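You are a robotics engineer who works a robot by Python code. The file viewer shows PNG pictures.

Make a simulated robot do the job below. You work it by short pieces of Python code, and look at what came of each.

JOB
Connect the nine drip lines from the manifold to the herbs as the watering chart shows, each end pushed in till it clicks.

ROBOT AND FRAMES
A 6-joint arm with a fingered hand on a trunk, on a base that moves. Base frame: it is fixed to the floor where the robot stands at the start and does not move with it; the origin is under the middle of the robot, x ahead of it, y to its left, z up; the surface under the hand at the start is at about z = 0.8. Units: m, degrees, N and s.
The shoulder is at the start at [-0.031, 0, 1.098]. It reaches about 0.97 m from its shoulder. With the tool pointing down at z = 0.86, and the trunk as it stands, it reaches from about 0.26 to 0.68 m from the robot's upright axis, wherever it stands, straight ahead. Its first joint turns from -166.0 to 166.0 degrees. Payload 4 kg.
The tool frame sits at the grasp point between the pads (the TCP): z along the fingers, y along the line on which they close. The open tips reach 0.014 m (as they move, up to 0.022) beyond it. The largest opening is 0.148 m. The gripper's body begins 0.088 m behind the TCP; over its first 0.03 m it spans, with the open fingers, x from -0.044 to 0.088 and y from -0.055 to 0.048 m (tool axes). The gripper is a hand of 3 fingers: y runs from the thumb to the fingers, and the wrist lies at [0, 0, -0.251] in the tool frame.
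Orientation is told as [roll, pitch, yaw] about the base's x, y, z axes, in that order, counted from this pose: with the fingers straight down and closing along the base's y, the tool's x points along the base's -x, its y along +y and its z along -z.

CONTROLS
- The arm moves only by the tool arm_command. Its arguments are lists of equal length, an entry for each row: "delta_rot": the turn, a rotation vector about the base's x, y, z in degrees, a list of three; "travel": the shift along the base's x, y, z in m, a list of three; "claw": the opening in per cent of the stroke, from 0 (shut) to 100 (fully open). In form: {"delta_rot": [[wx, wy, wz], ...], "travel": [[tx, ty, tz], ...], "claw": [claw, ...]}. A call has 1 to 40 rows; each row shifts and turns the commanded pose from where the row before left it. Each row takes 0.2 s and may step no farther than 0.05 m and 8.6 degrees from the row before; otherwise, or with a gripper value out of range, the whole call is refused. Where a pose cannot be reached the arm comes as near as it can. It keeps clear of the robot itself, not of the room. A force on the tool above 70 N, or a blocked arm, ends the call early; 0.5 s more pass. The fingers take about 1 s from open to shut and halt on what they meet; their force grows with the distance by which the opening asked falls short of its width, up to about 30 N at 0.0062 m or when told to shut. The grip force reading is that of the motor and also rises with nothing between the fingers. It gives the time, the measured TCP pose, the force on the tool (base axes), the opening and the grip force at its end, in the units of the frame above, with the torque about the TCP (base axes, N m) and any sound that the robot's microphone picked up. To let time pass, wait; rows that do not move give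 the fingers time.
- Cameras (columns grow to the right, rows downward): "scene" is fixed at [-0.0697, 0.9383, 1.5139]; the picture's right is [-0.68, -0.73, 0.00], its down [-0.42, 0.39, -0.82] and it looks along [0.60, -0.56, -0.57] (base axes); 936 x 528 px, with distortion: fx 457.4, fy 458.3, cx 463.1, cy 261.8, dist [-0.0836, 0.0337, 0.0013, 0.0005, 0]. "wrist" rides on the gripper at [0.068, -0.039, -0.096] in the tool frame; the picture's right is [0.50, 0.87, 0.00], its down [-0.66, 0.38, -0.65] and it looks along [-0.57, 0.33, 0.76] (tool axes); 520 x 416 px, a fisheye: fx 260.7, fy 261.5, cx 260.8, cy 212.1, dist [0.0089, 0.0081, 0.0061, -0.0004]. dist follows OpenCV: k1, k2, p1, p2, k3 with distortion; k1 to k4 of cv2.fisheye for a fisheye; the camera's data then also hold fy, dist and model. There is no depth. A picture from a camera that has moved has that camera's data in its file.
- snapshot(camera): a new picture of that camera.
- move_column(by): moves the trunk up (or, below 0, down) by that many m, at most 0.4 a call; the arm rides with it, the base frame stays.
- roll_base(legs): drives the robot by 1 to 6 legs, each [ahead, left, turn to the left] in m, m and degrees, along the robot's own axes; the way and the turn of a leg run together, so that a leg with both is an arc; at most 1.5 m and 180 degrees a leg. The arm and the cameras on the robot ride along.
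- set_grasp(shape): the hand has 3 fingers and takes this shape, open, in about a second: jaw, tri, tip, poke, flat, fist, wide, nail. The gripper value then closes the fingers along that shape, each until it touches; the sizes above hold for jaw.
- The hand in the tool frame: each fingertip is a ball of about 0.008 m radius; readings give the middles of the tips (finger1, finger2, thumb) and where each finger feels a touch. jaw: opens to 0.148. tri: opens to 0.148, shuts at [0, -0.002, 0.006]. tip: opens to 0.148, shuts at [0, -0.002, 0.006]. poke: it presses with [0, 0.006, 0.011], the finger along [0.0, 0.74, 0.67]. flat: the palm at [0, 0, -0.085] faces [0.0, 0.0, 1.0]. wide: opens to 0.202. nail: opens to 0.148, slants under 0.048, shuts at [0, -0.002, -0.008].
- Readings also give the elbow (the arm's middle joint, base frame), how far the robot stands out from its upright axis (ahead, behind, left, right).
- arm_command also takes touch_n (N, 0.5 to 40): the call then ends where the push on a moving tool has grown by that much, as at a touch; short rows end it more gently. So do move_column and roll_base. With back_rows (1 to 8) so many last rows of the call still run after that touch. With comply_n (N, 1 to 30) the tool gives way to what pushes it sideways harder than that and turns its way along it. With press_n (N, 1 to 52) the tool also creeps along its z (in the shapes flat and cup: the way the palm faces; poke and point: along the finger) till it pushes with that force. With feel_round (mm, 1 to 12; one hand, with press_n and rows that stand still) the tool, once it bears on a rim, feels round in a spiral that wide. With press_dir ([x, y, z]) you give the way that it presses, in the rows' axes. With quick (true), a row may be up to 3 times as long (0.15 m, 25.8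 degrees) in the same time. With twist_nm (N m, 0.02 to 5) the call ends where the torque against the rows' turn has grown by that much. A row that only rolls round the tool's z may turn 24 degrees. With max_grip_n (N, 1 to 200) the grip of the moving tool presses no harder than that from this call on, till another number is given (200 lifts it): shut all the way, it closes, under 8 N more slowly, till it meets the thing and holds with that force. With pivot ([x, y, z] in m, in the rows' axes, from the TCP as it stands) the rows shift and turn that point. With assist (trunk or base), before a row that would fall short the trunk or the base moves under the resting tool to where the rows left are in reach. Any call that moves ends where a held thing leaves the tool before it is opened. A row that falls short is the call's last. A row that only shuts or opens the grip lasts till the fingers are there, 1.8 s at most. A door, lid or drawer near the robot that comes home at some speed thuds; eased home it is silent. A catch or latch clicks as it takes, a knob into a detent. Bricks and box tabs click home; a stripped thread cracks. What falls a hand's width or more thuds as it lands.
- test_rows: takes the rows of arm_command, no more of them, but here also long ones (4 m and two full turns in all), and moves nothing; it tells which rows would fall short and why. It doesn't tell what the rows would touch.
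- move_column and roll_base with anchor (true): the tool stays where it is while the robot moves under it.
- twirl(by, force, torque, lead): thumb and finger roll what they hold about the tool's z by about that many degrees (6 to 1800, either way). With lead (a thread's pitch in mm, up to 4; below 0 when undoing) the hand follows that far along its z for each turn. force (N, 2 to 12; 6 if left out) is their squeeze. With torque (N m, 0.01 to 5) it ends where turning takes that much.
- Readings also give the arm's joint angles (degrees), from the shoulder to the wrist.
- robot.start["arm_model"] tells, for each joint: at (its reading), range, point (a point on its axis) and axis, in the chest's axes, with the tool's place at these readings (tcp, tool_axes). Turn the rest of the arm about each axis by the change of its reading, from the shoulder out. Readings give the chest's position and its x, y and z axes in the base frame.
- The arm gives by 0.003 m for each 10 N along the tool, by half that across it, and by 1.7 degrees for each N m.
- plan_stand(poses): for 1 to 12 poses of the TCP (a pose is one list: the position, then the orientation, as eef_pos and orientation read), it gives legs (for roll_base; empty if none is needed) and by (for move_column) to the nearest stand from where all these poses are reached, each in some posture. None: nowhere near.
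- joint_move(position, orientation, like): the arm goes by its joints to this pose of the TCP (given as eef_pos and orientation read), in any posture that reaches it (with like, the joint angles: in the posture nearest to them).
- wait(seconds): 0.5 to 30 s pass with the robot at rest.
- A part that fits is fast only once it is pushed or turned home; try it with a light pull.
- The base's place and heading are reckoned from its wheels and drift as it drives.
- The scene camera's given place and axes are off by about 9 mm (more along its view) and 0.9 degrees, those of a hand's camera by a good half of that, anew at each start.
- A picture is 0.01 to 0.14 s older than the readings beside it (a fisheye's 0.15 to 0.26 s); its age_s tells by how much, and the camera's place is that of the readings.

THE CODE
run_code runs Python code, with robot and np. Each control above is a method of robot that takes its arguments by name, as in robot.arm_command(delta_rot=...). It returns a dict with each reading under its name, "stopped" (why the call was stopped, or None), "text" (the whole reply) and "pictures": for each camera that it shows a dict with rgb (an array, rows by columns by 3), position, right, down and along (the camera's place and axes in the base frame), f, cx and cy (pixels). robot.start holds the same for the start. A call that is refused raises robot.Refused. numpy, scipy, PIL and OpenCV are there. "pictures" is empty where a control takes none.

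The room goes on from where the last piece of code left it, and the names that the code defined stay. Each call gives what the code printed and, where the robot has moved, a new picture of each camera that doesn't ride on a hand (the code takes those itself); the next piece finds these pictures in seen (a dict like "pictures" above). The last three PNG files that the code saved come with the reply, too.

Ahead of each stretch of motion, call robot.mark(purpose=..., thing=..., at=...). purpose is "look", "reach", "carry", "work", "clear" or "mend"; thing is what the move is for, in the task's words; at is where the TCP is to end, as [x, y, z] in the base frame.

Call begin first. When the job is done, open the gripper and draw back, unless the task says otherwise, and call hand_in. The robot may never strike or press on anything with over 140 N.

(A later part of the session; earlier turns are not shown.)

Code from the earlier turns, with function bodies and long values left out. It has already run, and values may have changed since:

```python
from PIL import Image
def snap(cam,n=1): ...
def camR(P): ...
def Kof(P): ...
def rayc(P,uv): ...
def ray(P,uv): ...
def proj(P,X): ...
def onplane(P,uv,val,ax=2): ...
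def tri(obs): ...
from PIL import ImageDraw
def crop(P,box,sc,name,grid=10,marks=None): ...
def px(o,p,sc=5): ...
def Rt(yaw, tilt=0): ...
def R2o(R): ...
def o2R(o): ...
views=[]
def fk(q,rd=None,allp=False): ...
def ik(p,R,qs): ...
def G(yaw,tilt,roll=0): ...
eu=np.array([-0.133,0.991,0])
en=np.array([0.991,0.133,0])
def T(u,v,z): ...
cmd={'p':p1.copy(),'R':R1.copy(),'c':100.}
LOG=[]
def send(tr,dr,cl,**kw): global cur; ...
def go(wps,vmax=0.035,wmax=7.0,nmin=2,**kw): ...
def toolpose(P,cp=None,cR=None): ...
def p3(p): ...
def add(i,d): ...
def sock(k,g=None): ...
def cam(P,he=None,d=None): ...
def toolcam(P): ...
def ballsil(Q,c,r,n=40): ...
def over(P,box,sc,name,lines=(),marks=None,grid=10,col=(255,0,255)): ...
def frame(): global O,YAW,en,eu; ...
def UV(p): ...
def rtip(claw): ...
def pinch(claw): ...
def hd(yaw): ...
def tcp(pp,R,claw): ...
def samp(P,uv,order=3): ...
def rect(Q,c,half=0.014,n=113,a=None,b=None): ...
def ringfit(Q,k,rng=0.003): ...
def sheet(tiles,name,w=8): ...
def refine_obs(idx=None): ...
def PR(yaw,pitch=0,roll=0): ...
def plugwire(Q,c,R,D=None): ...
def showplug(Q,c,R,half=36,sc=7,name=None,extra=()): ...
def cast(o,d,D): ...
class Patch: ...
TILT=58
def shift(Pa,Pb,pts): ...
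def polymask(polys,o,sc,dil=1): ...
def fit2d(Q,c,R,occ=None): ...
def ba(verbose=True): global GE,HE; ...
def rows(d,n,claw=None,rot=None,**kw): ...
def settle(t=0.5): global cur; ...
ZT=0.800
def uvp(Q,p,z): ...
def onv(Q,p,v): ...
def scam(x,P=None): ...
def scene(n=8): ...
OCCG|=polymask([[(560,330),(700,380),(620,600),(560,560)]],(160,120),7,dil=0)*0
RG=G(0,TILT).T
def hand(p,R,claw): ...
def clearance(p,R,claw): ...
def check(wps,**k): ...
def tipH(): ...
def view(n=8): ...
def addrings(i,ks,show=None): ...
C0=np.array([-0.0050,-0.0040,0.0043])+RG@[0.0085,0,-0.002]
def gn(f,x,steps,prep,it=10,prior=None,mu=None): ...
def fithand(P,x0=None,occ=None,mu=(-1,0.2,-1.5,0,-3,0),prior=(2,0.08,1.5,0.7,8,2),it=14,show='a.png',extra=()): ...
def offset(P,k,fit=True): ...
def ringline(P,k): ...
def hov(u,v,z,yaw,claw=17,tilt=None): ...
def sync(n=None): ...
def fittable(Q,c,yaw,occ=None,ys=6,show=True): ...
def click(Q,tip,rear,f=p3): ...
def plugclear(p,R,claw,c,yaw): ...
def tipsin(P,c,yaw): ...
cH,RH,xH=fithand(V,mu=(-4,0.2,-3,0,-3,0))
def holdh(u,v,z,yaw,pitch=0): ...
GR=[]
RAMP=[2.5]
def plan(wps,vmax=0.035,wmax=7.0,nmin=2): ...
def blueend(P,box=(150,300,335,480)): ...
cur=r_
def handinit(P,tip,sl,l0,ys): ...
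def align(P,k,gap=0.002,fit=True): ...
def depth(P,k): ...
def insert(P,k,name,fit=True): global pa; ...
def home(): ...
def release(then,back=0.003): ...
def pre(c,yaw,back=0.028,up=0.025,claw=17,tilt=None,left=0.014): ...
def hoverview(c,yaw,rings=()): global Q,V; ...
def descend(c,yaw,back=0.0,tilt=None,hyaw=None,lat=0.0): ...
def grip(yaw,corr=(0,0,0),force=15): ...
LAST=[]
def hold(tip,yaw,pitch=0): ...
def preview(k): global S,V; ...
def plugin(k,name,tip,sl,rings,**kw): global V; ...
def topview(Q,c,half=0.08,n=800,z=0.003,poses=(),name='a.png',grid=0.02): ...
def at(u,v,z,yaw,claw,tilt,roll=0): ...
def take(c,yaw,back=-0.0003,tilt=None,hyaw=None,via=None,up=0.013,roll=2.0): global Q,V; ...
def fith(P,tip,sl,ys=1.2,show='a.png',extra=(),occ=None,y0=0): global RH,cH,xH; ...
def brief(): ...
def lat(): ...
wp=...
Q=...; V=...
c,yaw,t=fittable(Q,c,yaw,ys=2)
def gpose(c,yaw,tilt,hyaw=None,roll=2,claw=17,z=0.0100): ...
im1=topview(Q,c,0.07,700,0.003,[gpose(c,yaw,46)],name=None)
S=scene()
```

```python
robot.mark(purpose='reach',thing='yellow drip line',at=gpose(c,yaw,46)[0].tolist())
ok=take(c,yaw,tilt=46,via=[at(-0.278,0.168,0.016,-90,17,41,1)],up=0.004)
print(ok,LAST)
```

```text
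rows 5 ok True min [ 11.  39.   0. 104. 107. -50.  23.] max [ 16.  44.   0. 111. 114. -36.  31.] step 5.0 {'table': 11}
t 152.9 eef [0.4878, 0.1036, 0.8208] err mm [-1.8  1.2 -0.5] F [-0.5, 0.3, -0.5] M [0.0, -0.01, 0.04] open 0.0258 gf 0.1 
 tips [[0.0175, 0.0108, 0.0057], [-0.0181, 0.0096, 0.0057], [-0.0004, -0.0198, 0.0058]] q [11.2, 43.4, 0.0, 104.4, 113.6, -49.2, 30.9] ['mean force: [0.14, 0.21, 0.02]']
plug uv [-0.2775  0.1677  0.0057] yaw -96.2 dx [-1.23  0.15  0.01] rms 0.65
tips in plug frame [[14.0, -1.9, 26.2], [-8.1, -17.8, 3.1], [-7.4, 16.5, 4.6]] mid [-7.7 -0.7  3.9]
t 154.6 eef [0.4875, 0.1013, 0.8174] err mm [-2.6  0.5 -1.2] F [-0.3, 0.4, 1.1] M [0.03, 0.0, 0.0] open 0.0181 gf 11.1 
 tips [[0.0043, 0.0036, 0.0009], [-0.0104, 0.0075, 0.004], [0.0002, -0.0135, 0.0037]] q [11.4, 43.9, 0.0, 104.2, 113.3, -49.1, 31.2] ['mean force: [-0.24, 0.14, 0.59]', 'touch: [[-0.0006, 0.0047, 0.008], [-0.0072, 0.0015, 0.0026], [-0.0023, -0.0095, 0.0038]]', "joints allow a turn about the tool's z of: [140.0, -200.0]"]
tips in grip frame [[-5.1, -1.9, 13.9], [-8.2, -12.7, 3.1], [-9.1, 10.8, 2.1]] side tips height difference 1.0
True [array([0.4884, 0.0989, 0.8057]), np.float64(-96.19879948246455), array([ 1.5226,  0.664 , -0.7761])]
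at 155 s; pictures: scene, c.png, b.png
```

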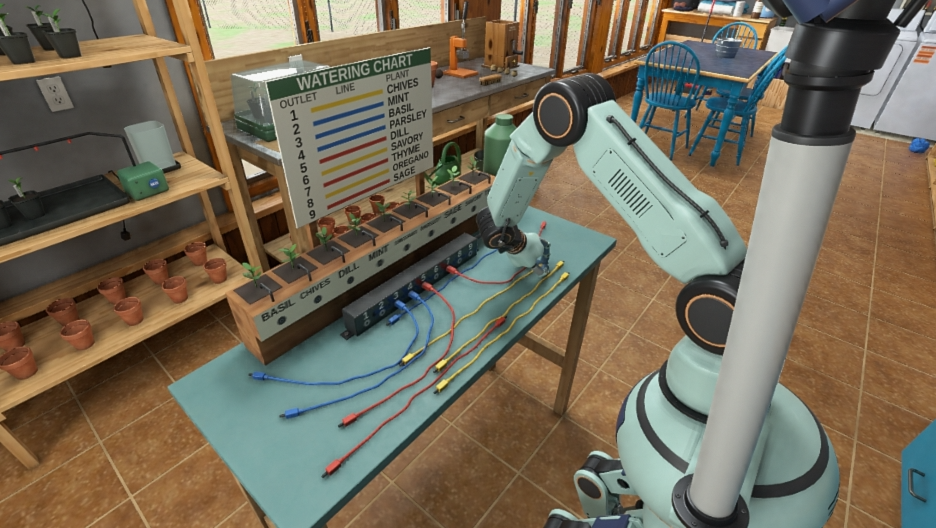

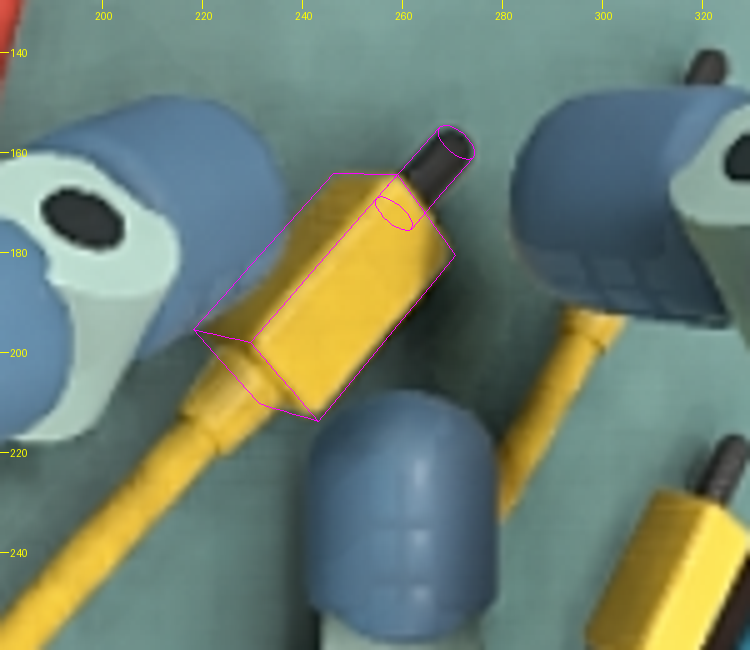

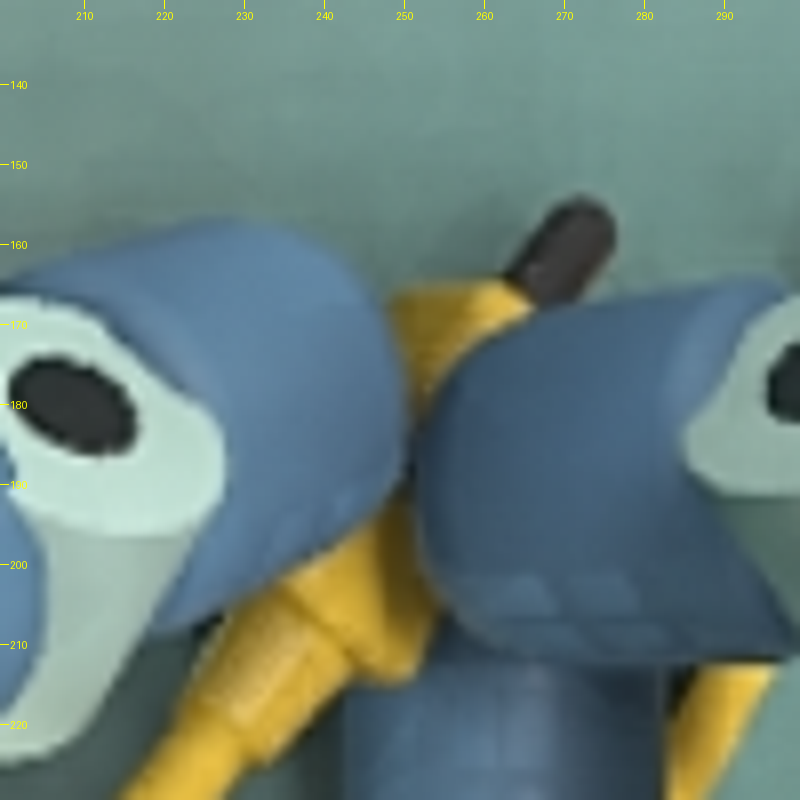

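```python
fith(V,(271.5,158.5),(229,220))
sync()
w=[holdh(-0.305,0.169,0.028,-94,-8), holdh(-0.44,0.172,0.07,-90,0), holdh(-0.545,0.165,0.19,-76,18), holdh(-0.53,0.125,0.37,-46,36), holdh(-0.475,0.085,0.48,-15,42)]
RAMP[0]=5
check(w)
w2=[holdh(-0.36,0.08,0.44,0,36), holdh(-0.22,0.075,0.34,6,25),holdh(-0.11,0.07,0.2,8,10),holdh(-0.055,0.055,0.08,7,-4),hold(sock(6)-0.013*en,YAW)]
check(w+w2)
```

```text
lat -0.22 init [-2.7 -0.2  0.8  0.5  2.9  0. ] inhand [-2.76 -0.22  0.38  0.7   5.86 -2.53] rms 0.68 tip [19.92  0.13  2.71] px [[272.6 158.1]]
rows 21 ok True min [ 12.  18.   0. 101. -35. -61.  27.] max [ 56.  44.   0. 114. 113. -49.  94.] step 13.0 {'table': 9}
rows 40 ok True min [  6.   8.   0. 100. -49. -66.  27.] max [ 56.  44.   0. 139. 113. -45.  98.] step 12.0 {'manifold': 20, 'table': 9}
at 155 s; pictures: a.png
```

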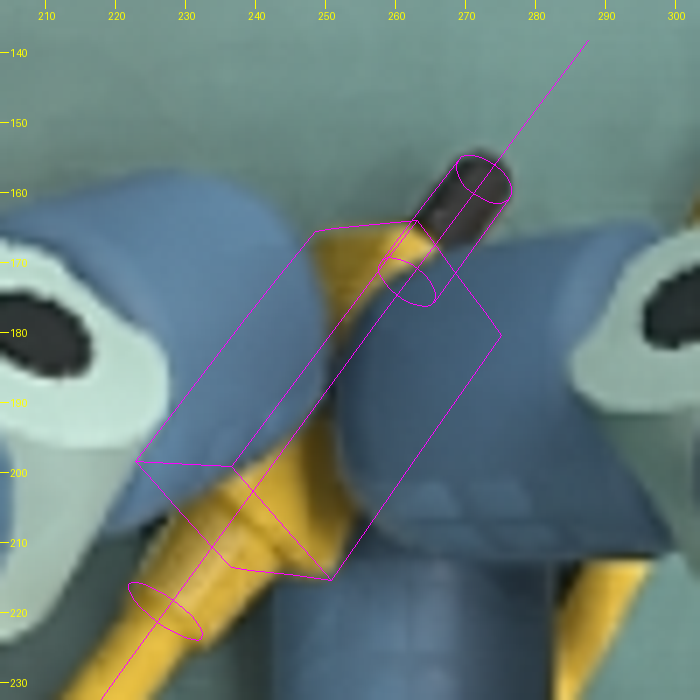

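```python
Q=cam(V); c3,y3,t=fittable(Q,LAST[0],LAST[1]); t.save('b.png')
print(xH)
```

```text
plug uv [-0.2785  0.1691  0.0057] yaw -90.4 dx [-1.26 -1.16  5.82] rms 1.38
[-2.7617 -0.221   0.378   0.6998  5.8645 -2.534 ]
at 155 s; pictures: b.png
```

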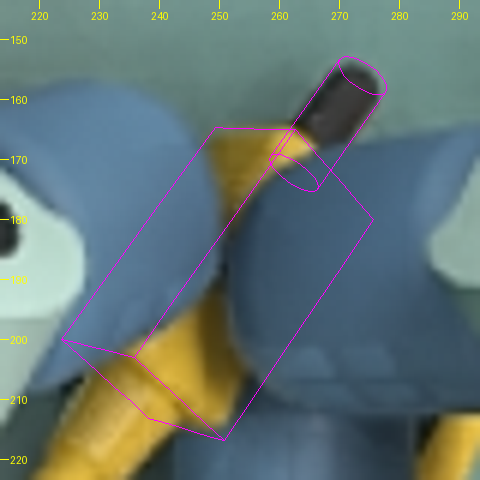

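```python
for y0,ys in [(0,1.2),(0,15),(6,15),(6,1.2),(3,1.2)]:
    fith(V,(271.5,158.5),(229,220),ys=ys,y0=y0,show='a.png' if (y0,ys)==(6,1.2) else ('b.png' if (y0,ys)==(0,15) else None))
    Q=cam(V); cw=Q['tp2']+Q['tR2']@cH; a=Q['tR2']@RH[:,0]
    print('  world',UV(cw).round(4),'yaw',round(np.degrees(np.arctan2(a[1],a[0])),1),'pitch',round(np.degrees(np.arcsin(a[2])),1))
```

```text
lat -0.22 init [-2.7 -0.2  0.8  0.5  2.9  0. ] inhand [-2.76 -0.22  0.38  0.7   5.86 -2.53] rms 0.68 tip [19.92  0.13  2.71] px [[272.6 158.1]]
  world [-0.2784  0.1679  0.0068] yaw -95.6 pitch -6.4
lat -0.22 init [-2.7 -0.2  0.8  0.7  3.   0. ] inhand [-3.1  -0.22  0.72  1.73  6.63 -2.67] rms 0.64 tip [19.54  0.62  3.35] px [[272.8 157.7]]
  world [-0.2781  0.1677  0.0072] yaw -94.6 pitch -5.6
lat -0.22 init [-2.7 -0.2  0.8  0.7  3.   0. ] inhand [-3.07 -0.22  0.61  1.76  6.97 -2.45] rms 0.65 tip [19.55  0.64  3.38] px [[272.8 157.7]]
  world [-0.2781  0.1677  0.0071] yaw -94.6 pitch -5.3
lat -0.22 init [-2.7 -0.2  0.8  0.5  2.9  0. ] inhand [-4.5  -0.23  2.34  5.25  7.31 -3.44] rms 0.87 tip [18.02  2.21  5.25] px [[272.9 156.9]]
  world [-0.2772  0.1674  0.0091] yaw -91.2 pitch -4.8
lat -0.22 init [-2.7 -0.2  0.8  0.5  2.9  0. ] inhand [-3.67 -0.22  1.46  2.91  6.46 -2.92] rms 0.66 tip [18.95  1.17  4.02] px [[272.8 157.5]]
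  world [-0.2777  0.1676  0.0081] yaw -93.5 pitch -5.7
at 155 s; pictures: b.png, a.png
```

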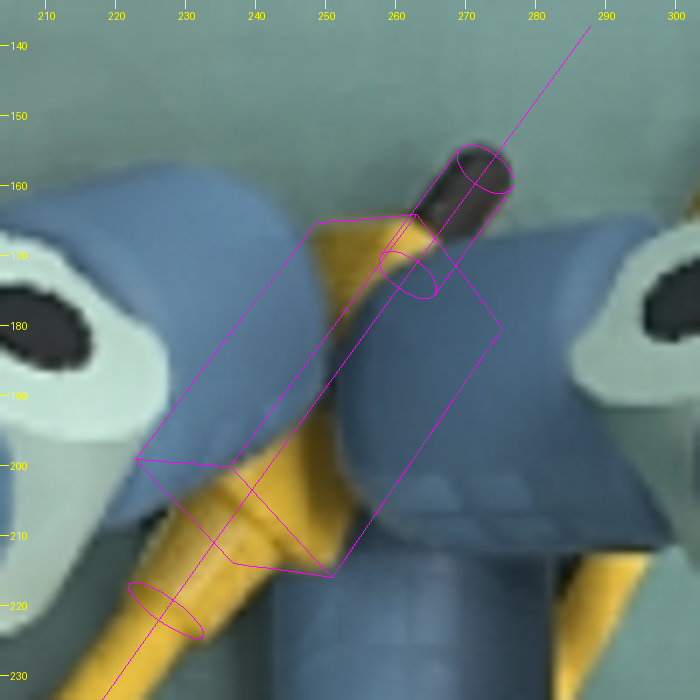

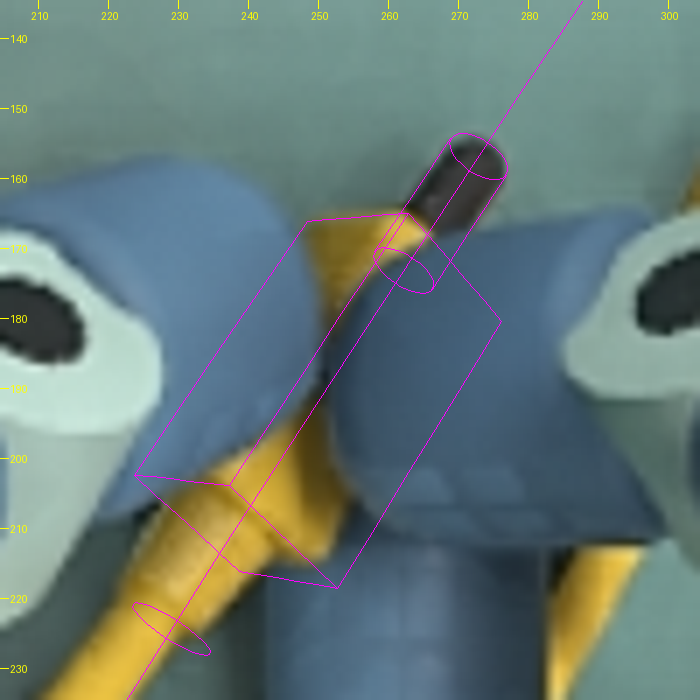

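```python
fith(V,(271.5,158.5),(229,220),ys=3,y0=1,show=None)
robot.mark(purpose='carry',thing='yellow drip line for outlet 6',at=hold(sock(6)-0.013*en,YAW)[0].tolist())
RAMP[0]=5
go(w)
V=view(); crop(V,(150,100,350,300),4,'b.png',10)
```

```text
lat -0.22 init [-2.7 -0.2  0.8  0.6  3.   0. ] inhand [-3.04 -0.22  0.64  1.63  6.66 -2.57] rms 0.64 tip [19.59  0.58  3.29] px [[272.8 157.8]]
t 159.3 eef [0.583, -0.0858, 1.2816] err mm [ 2.8 -0.3  0.3] F [-0.7, 0.2, -0.4] M [0.0, 0.0, -0.01] open 0.0173 gf 14.8 
 tips [[0.001, -0.0002, -0.0012], [-0.0108, 0.0067, 0.0043], [-0.0003, -0.0134, 0.0037]] q [55.6, 17.5, 0.0, 107.0, -35.0, -60.9, 93.1] ['touch: [[-0.003, -0.0009, 0.0055], [-0.0084, 0.0018, 0.0034], [-0.0033, -0.0089, 0.005]]', "joints allow a turn about the tool's z of: [80.0, -260.0]"]
at 159 s; pictures: scene, b.png
```

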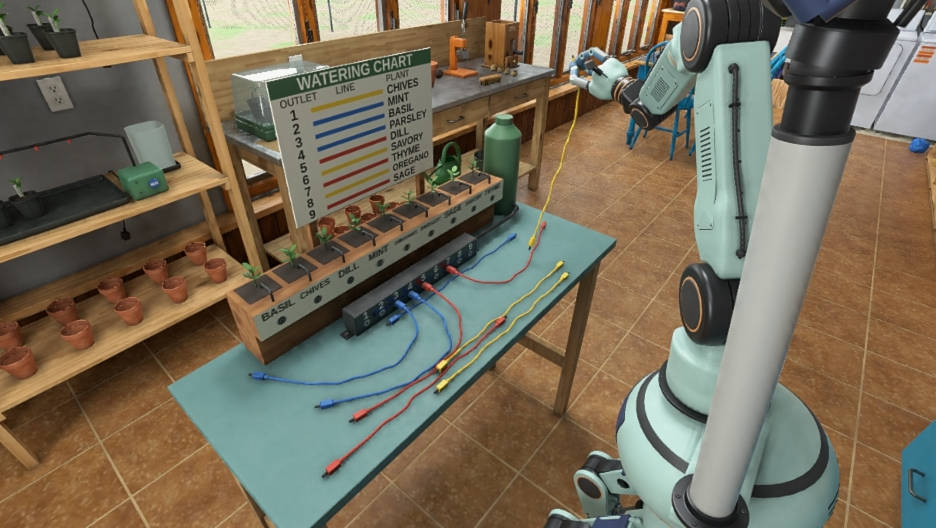

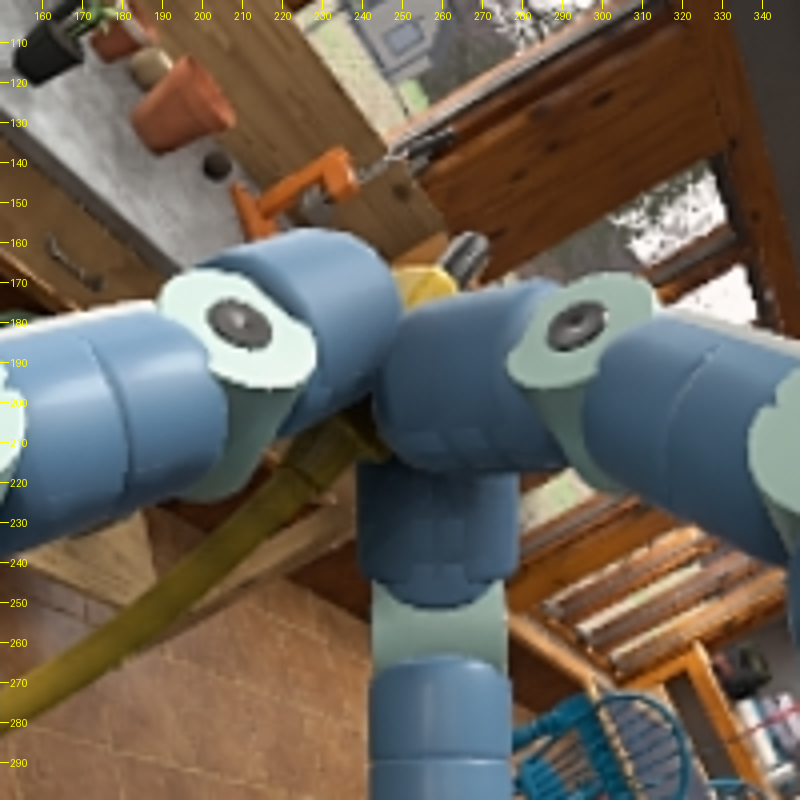

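```python
S=dict(seen['scene']); S=scene()
crop(S,(480,190,600,290),8,'a.png',10)
topview(S,T(0,0.1,0),0.55,1100,0.003,[],name='c.png',grid=0.1)
print(((np.array(cur['fingertips'])-C0)@RG*1e3).round(1), ((np.array(cur['touch'])-C0)@RG*1e3).round(1))
crop(V,(200,130,300,230),8,'b.png',10)
```

```text
[[ -9.4  -0.3  10.9]
 [ -8.3 -12.2   2.3]
 [ -9.3  10.5   1.8]] [[-5.7 -1.7  4.1]
 [-9.3 -6.7  2.4]
 [-8.4  5.1  0.8]]
at 162 s; pictures: a.png, c.png, b.png
```

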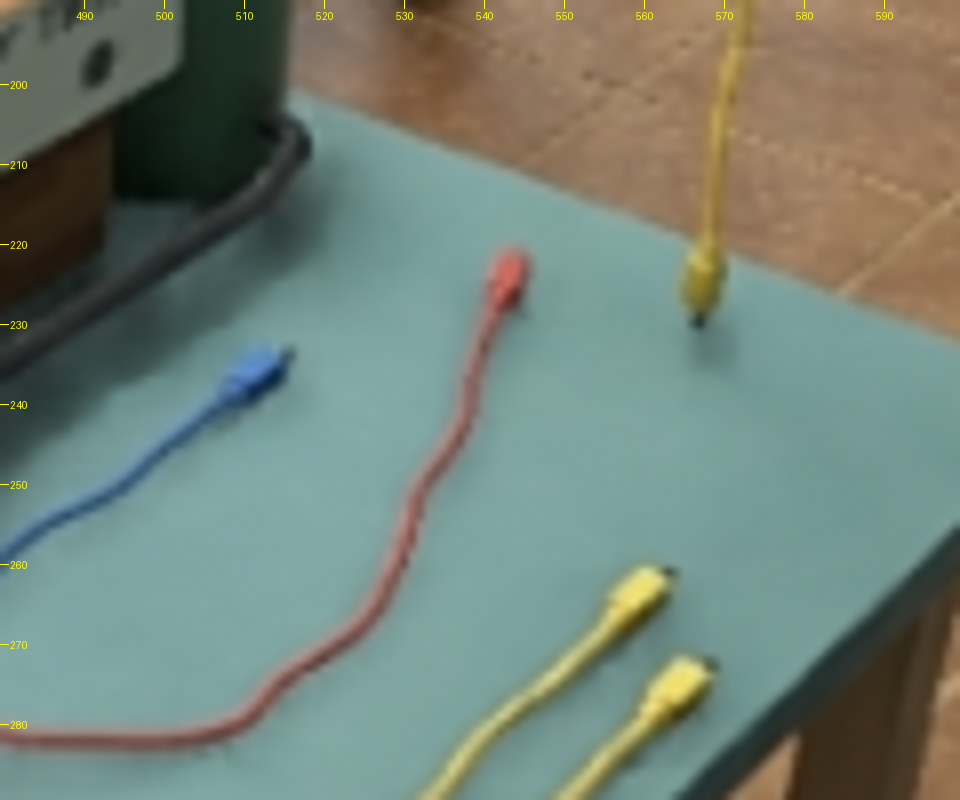

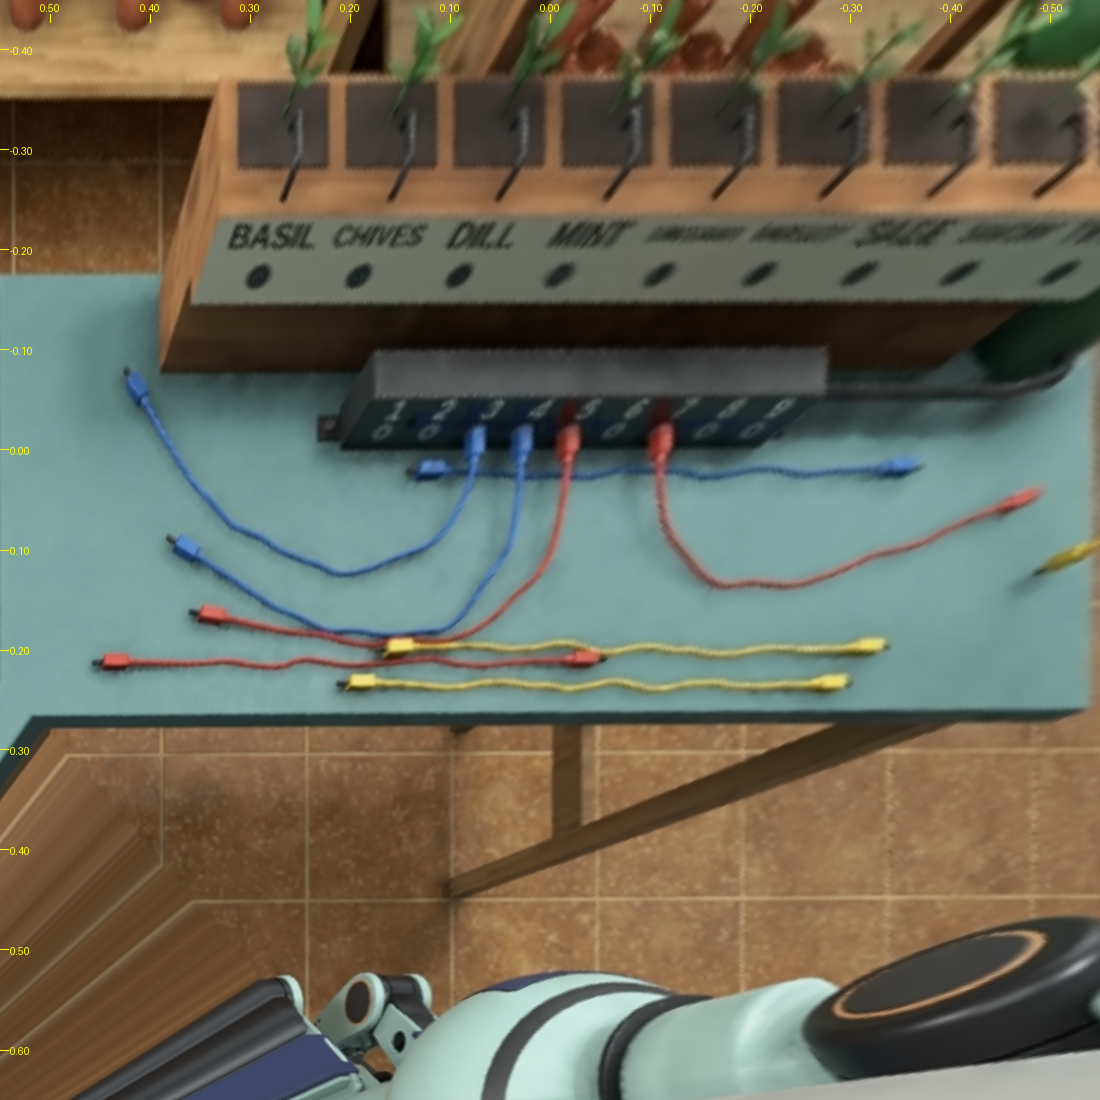

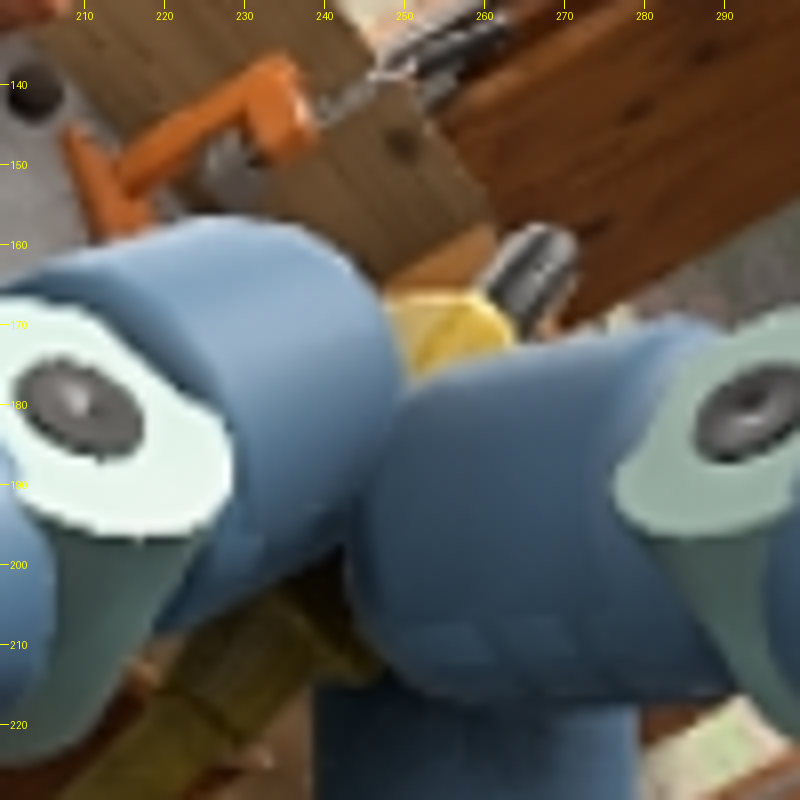

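```python
GR.append((cur['fingertips'],cur['touch'])); GR[:]=GR[-1:]
x=handinit(V,(266.5,162),(224,218.5),lat(),1.2); print(x.round(1))
cH=C0+RG@x[:3]*1e-3; RH=RG@PR(*x[3:])
w2=[holdh(-0.44,0.083,0.452,-10,40),holdh(-0.35,0.08,0.42,0,35), holdh(-0.22,0.075,0.335,6,25),holdh(-0.11,0.07,0.2,8,12),holdh(-0.055,0.057,0.08,7,0),hold(sock(6)-0.014*en,YAW)]
RAMP[0]=4
if check(w2): go(w2); RAMP[0]=2.5; preview(6); GR.append((cur['fingertips'],cur['touch']))
```

```text
[-2.1 -1.1 -3.9 -2.   1.5  0. ]
rows 20 ok True min [  8.   9.   0. 107. -47. -67.  62.] max [ 56.  40.   0. 140.  -9. -52.  95.] step 5.0 {'manifold': 23, 'table': 24}
t 166.1 eef [0.5867, 0.3443, 0.8373] err mm [0.9 0.4 1.7] F [-0.8, -0.1, -0.1] M [0.0, 0.05, 0.05] open 0.0173 gf 15.4 
 tips [[0.0014, 0.0017, -0.0022], [-0.0093, 0.0074, 0.0046], [-0.0003, -0.0134, 0.0037]] q [7.8, 39.8, 0.0, 127.5, -9.9, -52.8, 62.4] ['touch: [[-0.0037, 0.0011, 0.0048], [-0.0083, 0.002, 0.0044], [-0.0018, -0.0072, 0.0039]]', "joints allow a turn about the tool's z of: [110.0, -230.0]"]
t 166.7 eef [0.5868, 0.3442, 0.8374] err mm [1.  0.3 1.8] F [-0.1, -0.2, -0.1] M [0.01, 0.0, -0.01] open 0.018 gf 14.9 
 tips [[0.0014, 0.0017, -0.0022], [-0.0093, 0.0074, 0.0046], [-0.0003, -0.0134, 0.0037]] q [7.8, 39.8, 0.0, 127.5, -9.9, -52.8, 62.4] ['mean force: [0.16, 0.02, 0.08]', 'touch: [-, [-0.0078, 0.0022, 0.0042], [-0.0017, -0.0078, 0.0038]]']
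at 167 s; pictures: scene, b.png, a.png
```

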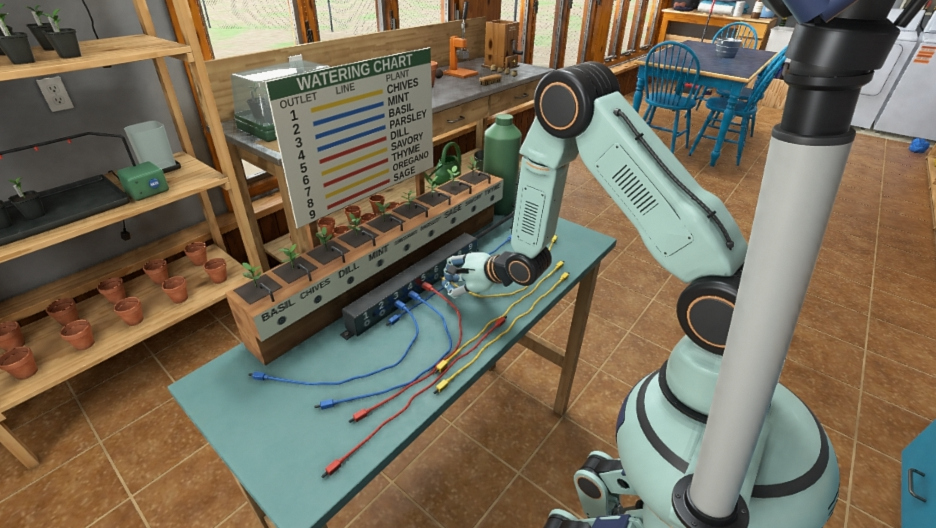

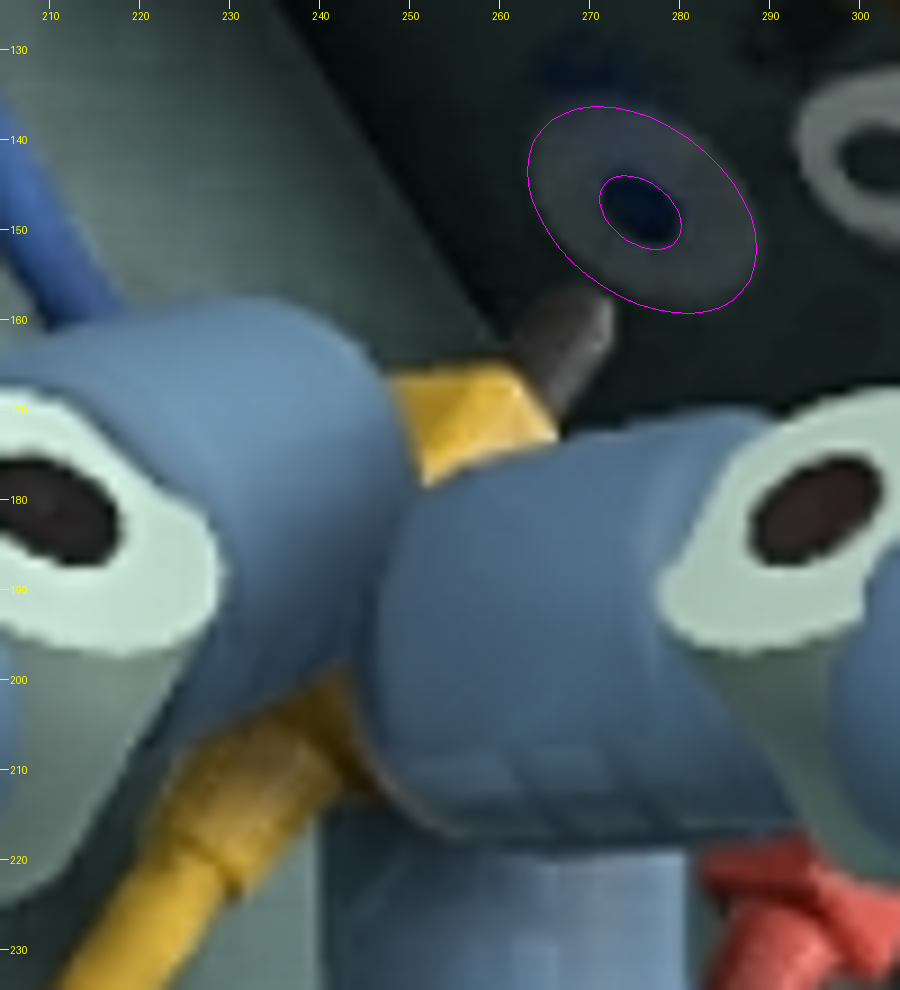

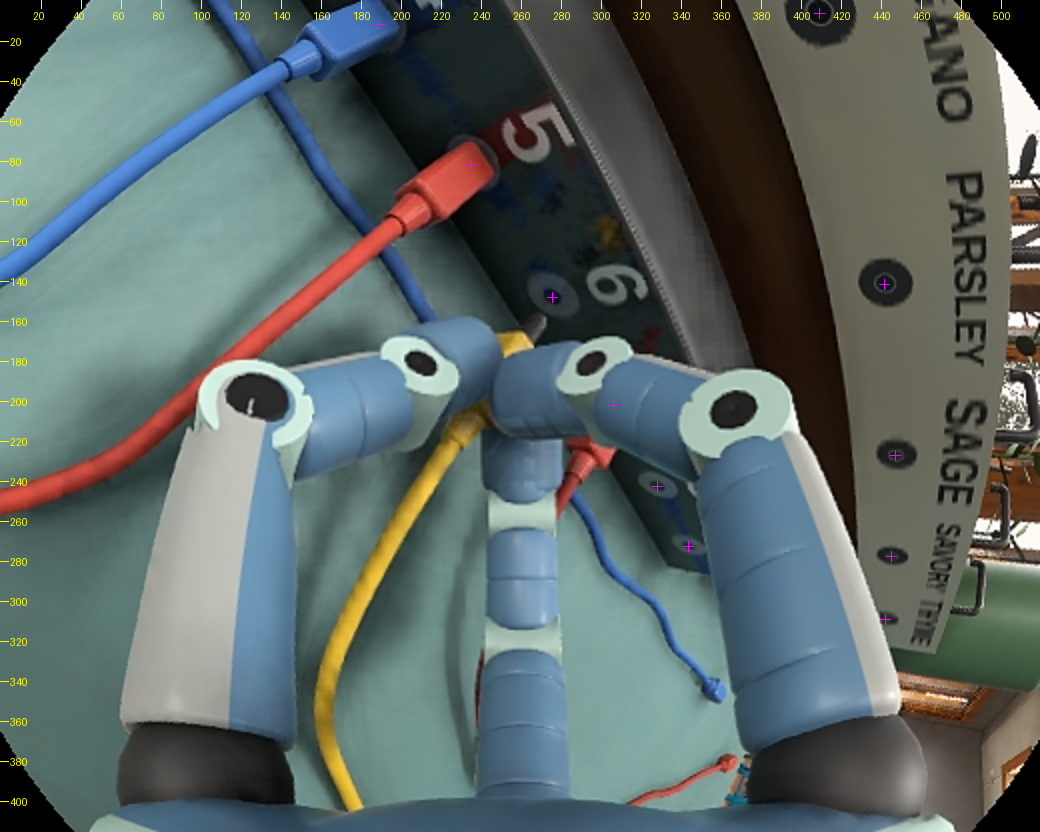

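```python
from scipy.ndimage import binary_dilation, shift as ndshift
print(type(OCCG),OCCG.shape, OCCG.dtype)
def occ_from(polys):
    im=Image.new('L',(520*4,416*4),0); d=ImageDraw.Draw(im)
    for p in polys: d.polygon([((x+.5)*4,(y+.5)*4) for x,y in p],fill=255)
    return np.array(im.resize((520,416)))>60
f1=[(251,178),(265,173),(285,168),(300,170),(310,220),(255,219),(247,213),(243,203),(245,188)]
OCC2=OCCG|binary_dilation(occ_from([f1]),iterations=1) if OCCG.shape==(416,520) else None
addrings(len(views)-1,[6,8,9,'PARSLEY','SAGE','SAVORY']); ba(False)
for ys in (1.2,6):
    fith(V,(267.5,160.5),(226.5,220),ys=ys,occ=OCC2,extra=ringline(V,6),show='a.png' if ys==1.2 else 'b.png'); offset(V,6)
print(((np.array(cur['fingertips'])-C0)@RG*1e3).round(1))
```

```text
<class 'numpy.ndarray'> (416, 520) uint8
6 [0.25 0.38]; 8 [0.76 0.58]; 9 [0.78 0.29]; PARSLEY [0.35 0.33]; SAGE [0.71 0.32]; SAVORY [0.83 0.32]; 
lat -0.94 init [-2.4 -0.9 -2.3 -0.2  1.3  0. ] inhand [-2.34 -0.94 -1.82 -0.    3.29 -1.08] rms 0.47 tip [20.42 -0.94 -0.51] px [[269.5 159.7]]
socket 6 - tip (in,left,up) mm [13.56 -1.22 -4.28] ring res [ 0.01 -0.06 -0.03] plug yaw 2.3 pitch 1.8
lat -0.94 init [-2.4 -0.9 -2.3 -0.2  1.2  0. ] inhand [-2.34 -0.94 -1.82  0.01  3.27 -1.01] rms 0.47 tip [20.42 -0.93 -0.52] px [[269.5 159.7]]
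socket 6 - tip (in,left,up) mm [13.56 -1.22 -4.27] ring res [ 0.01 -0.06 -0.03] plug yaw 2.3 pitch 1.8
[[ -9.6  -1.7  12.6]
 [ -7.2 -12.    3.5]
 [ -9.3  10.5   1.8]]
at 167 s; pictures: a.png, b.png
```

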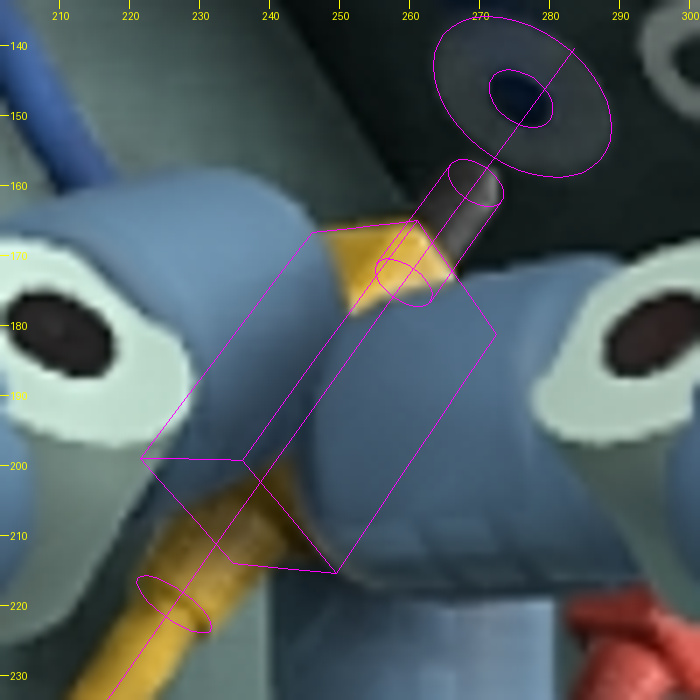

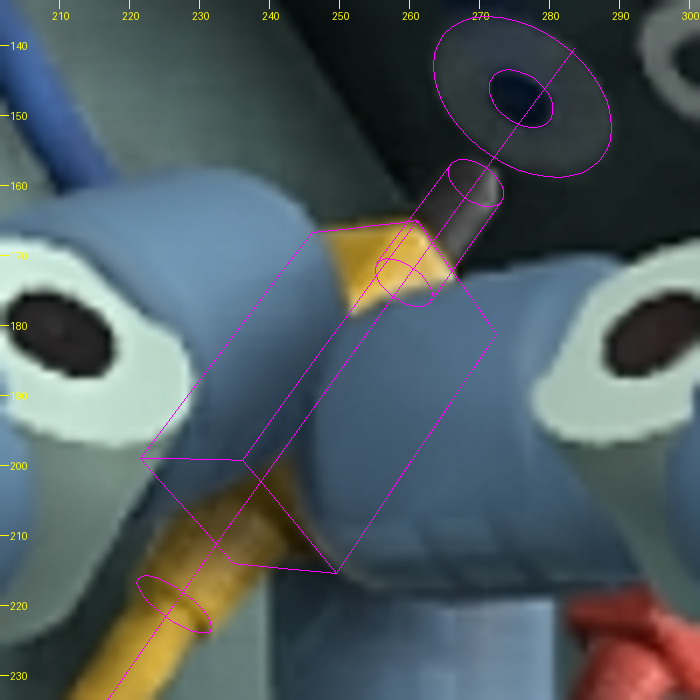

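```python
n0=len(LOG); dep=insert(V,6,'yellow drip line into outlet 6')
if dep>0.003: home()
print('SNAP' if any('snap' in t or 'click' in t for t in LOG[n0:]) else 'no snap')
V=view(2); over(V,(205,125,305,235),7,'b.png',ringline(V,6))
S=scene(); topview(S,T(0,0.1,0),0.55,1100,0.003,[],name='c.png',grid=0.1)
```

```text
shift [10.8  1.2 -3.4] turn [-0.2  1.8 -2.3]
t 169.0 eef [0.6037, 0.3449, 0.8329] err mm [-0.8 -1.1  0.6] F [-5.1, -0.6, 0.4] M [0.0, -0.01, -0.01] open 0.0185 gf 15.1 
 tips [[0.0004, -0.0001, -0.0024], [-0.01, 0.0062, 0.0043], [-0.0003, -0.0134, 0.0037]] q [6.3, 40.1, 0.0, 123.8, -6.1, -47.4, 62.0] ['touch: [[-0.0038, 0.0003, 0.0046], [-0.0083, 0.0019, 0.004], [-0.002, -0.0092, 0.0041]]', "joints allow a turn about the tool's z of: [110.0, -230.0]"]
depth about 3.2
t 171.3 eef [0.6128, 0.3463, 0.8335] err mm [-3.7 -1.   1.2] F [-10.1, -0.9, 3.1] M [0.02, 0.08, 0.02] open 0.0189 gf 15.2 
 tips [[0.0004, -0.0001, -0.0024], [-0.011, 0.0061, 0.0023], [-0.0003, -0.0143, 0.0041]] q [6.2, 40.3, 0.0, 122.0, -6.2, -45.6, 62.2] ['touch: [[-0.0032, 0.0008, 0.005], [-0.008, 0.0008, 0.0023], [-0.0026, -0.0093, 0.0035]]', "joints allow a turn about the tool's z of: [110.0, -230.0]", 'heard: snap']
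depth about 12.4
SNAP
at 171 s; pictures: scene, b.png, c.png
```

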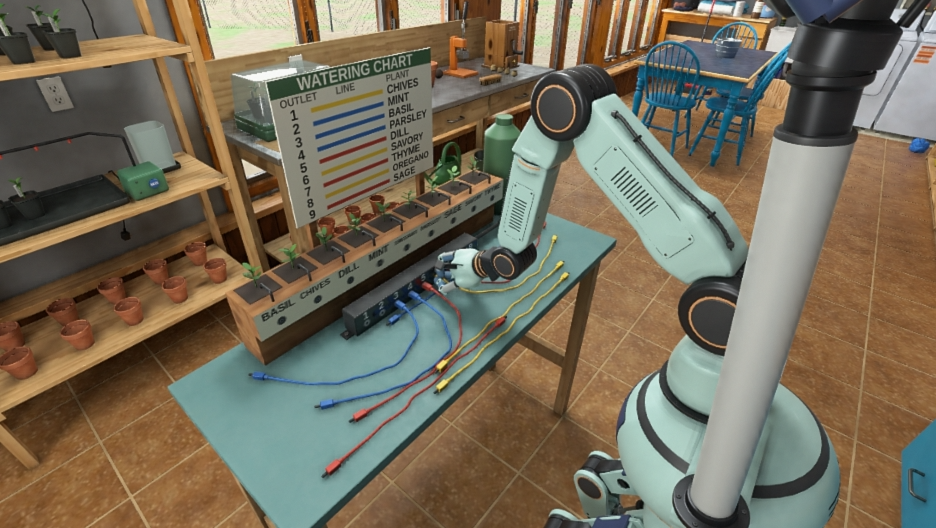

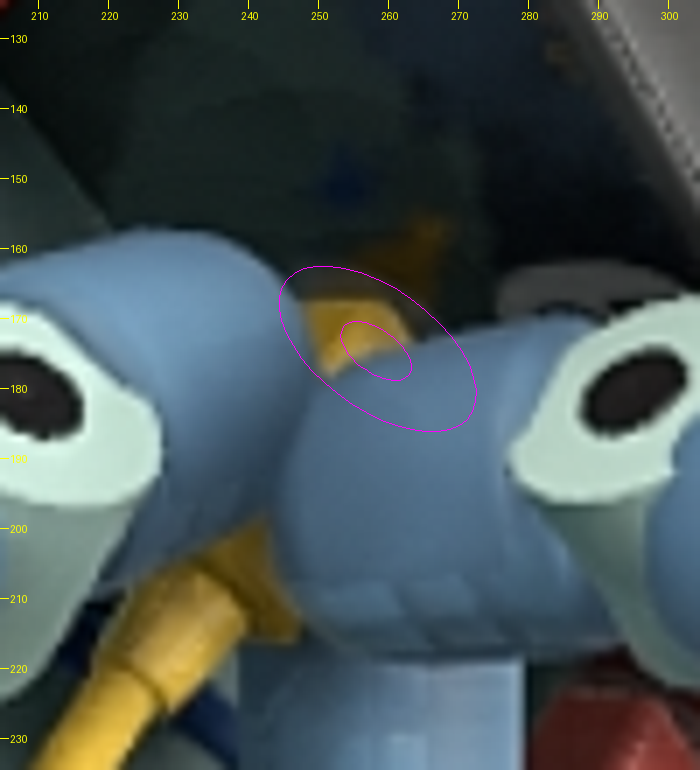

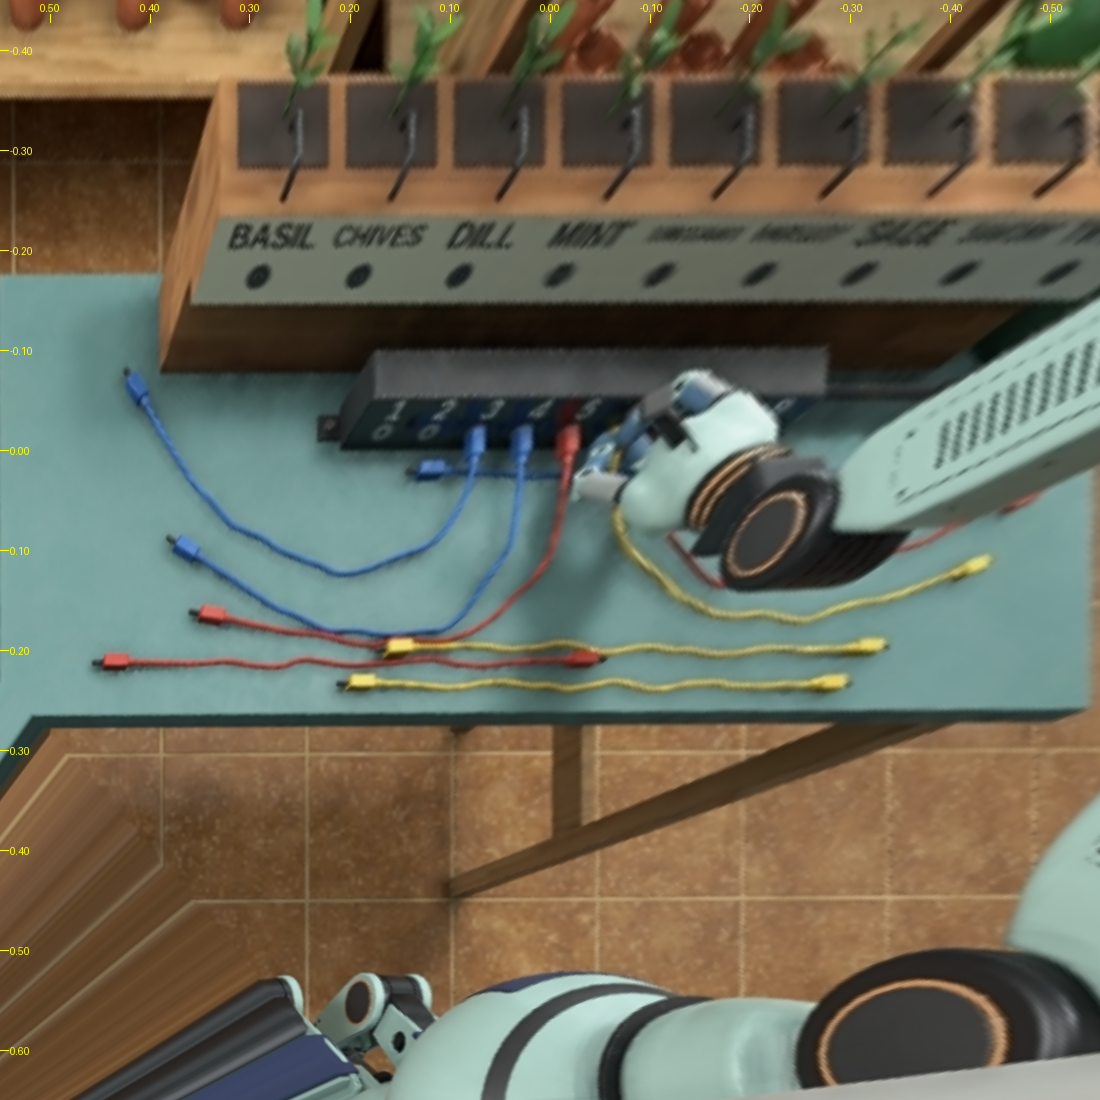

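```python
c=T(-0.309,0.20,0.0057); yaw=-83.5
pp=pre(c,yaw-6,tilt=48)
robot.mark(purpose='reach',thing='yellow drip line for outlet 8',at=pp[0].tolist())
if release([hov(-0.075,0.075,0.07,-8,tilt=54),hov(-0.19,0.15,0.07,-55,tilt=50),pp]):
    c,yaw=hoverview(c,yaw)
```

```text
rows 15 ok True min [  1.  29.   0. 111.  -5. -58.  32.] max [ 11.  41.   0. 135. 106. -44.  62.] step 9.0 {'manifold': 11, 'table': 30}
t 175.6 eef [0.4725, 0.095, 0.8468] err mm [-1.1 -1.4  1.6] F [0.6, 0.2, -0.3] M [0.01, -0.02, 0.01] open 0.0243 gf 0.2 
 tips [[0.019, 0.01, 0.0064], [-0.018, 0.0097, 0.0053], [-0.0007, -0.02, 0.0052]] q [11.7, 38.7, 0.0, 111.7, 105.1, -48.2, 31.7] ["joints allow a turn about the tool's z of: [140.0, -200.0]"]
t 176.1 eef [0.4727, 0.095, 0.8466] err mm [-0.9 -1.4  1.4] F [0.0, -0.2, -0.2] M [0.03, 0.0, 0.03] open 0.0243 gf 0.0 
 tips [[0.019, 0.01, 0.0064], [-0.018, 0.0097, 0.0053], [-0.0007, -0.02, 0.0052]] q [11.7, 38.7, 0.0, 111.7, 105.0, -48.2, 31.8] ['mean force: [-0.08, -0.04, -0.19]']
plug uv [-0.3111  0.2015  0.0057] yaw -82.4 dx [-1.21 -2.21  1.13] rms 0.56
at 176 s; pictures: scene, a.png, b.png
```

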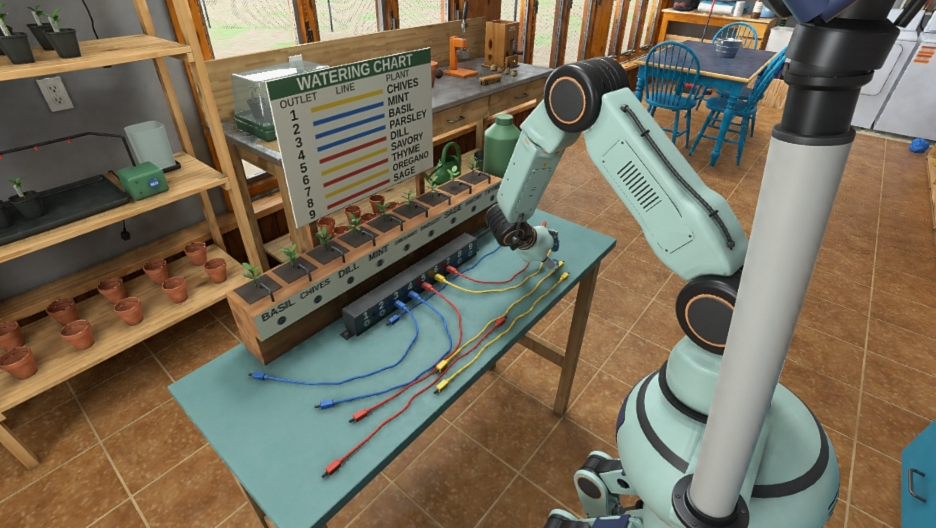

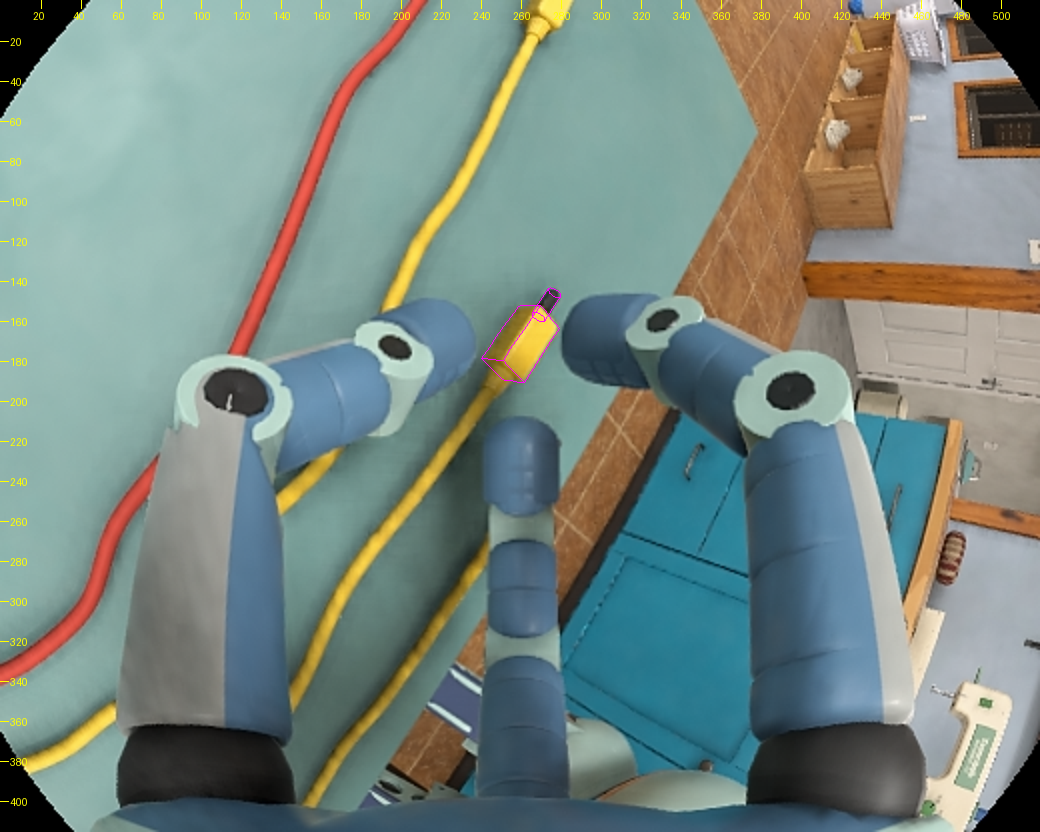

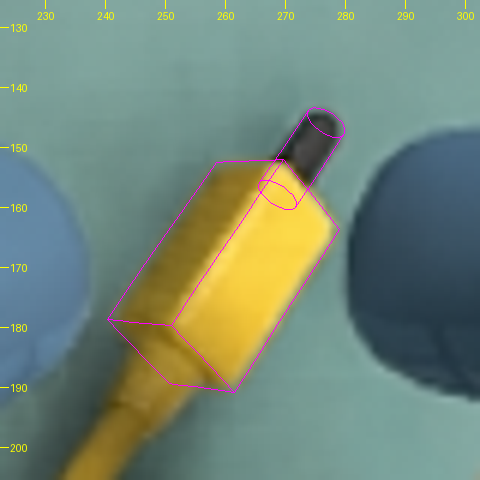

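```python
for i in range(len(views)-7,len(views)):
    Qq=cam(views[i]); print(i,UV(Qq['tp2']).round(3),proj(Qq,[T(-0.275,0.237,0.0057)]).round(0))
```

```text
40 [-0.288  0.171  0.021] [[288. 275.]]
41 [-0.273  0.168  0.021] [[313. 246.]]
42 [-0.274  0.168  0.017] [[317. 248.]]
43 [-0.471  0.095  0.481] [[-168.  468.]]
44 [-0.045  0.042  0.037] [[255. 489.]]
45 [-0.046  0.016  0.033] [[247. 496.]]
46 [-0.28   0.183  0.046] [[262. 245.]]
at 176 s; pictures: none, as the robot has not moved
```

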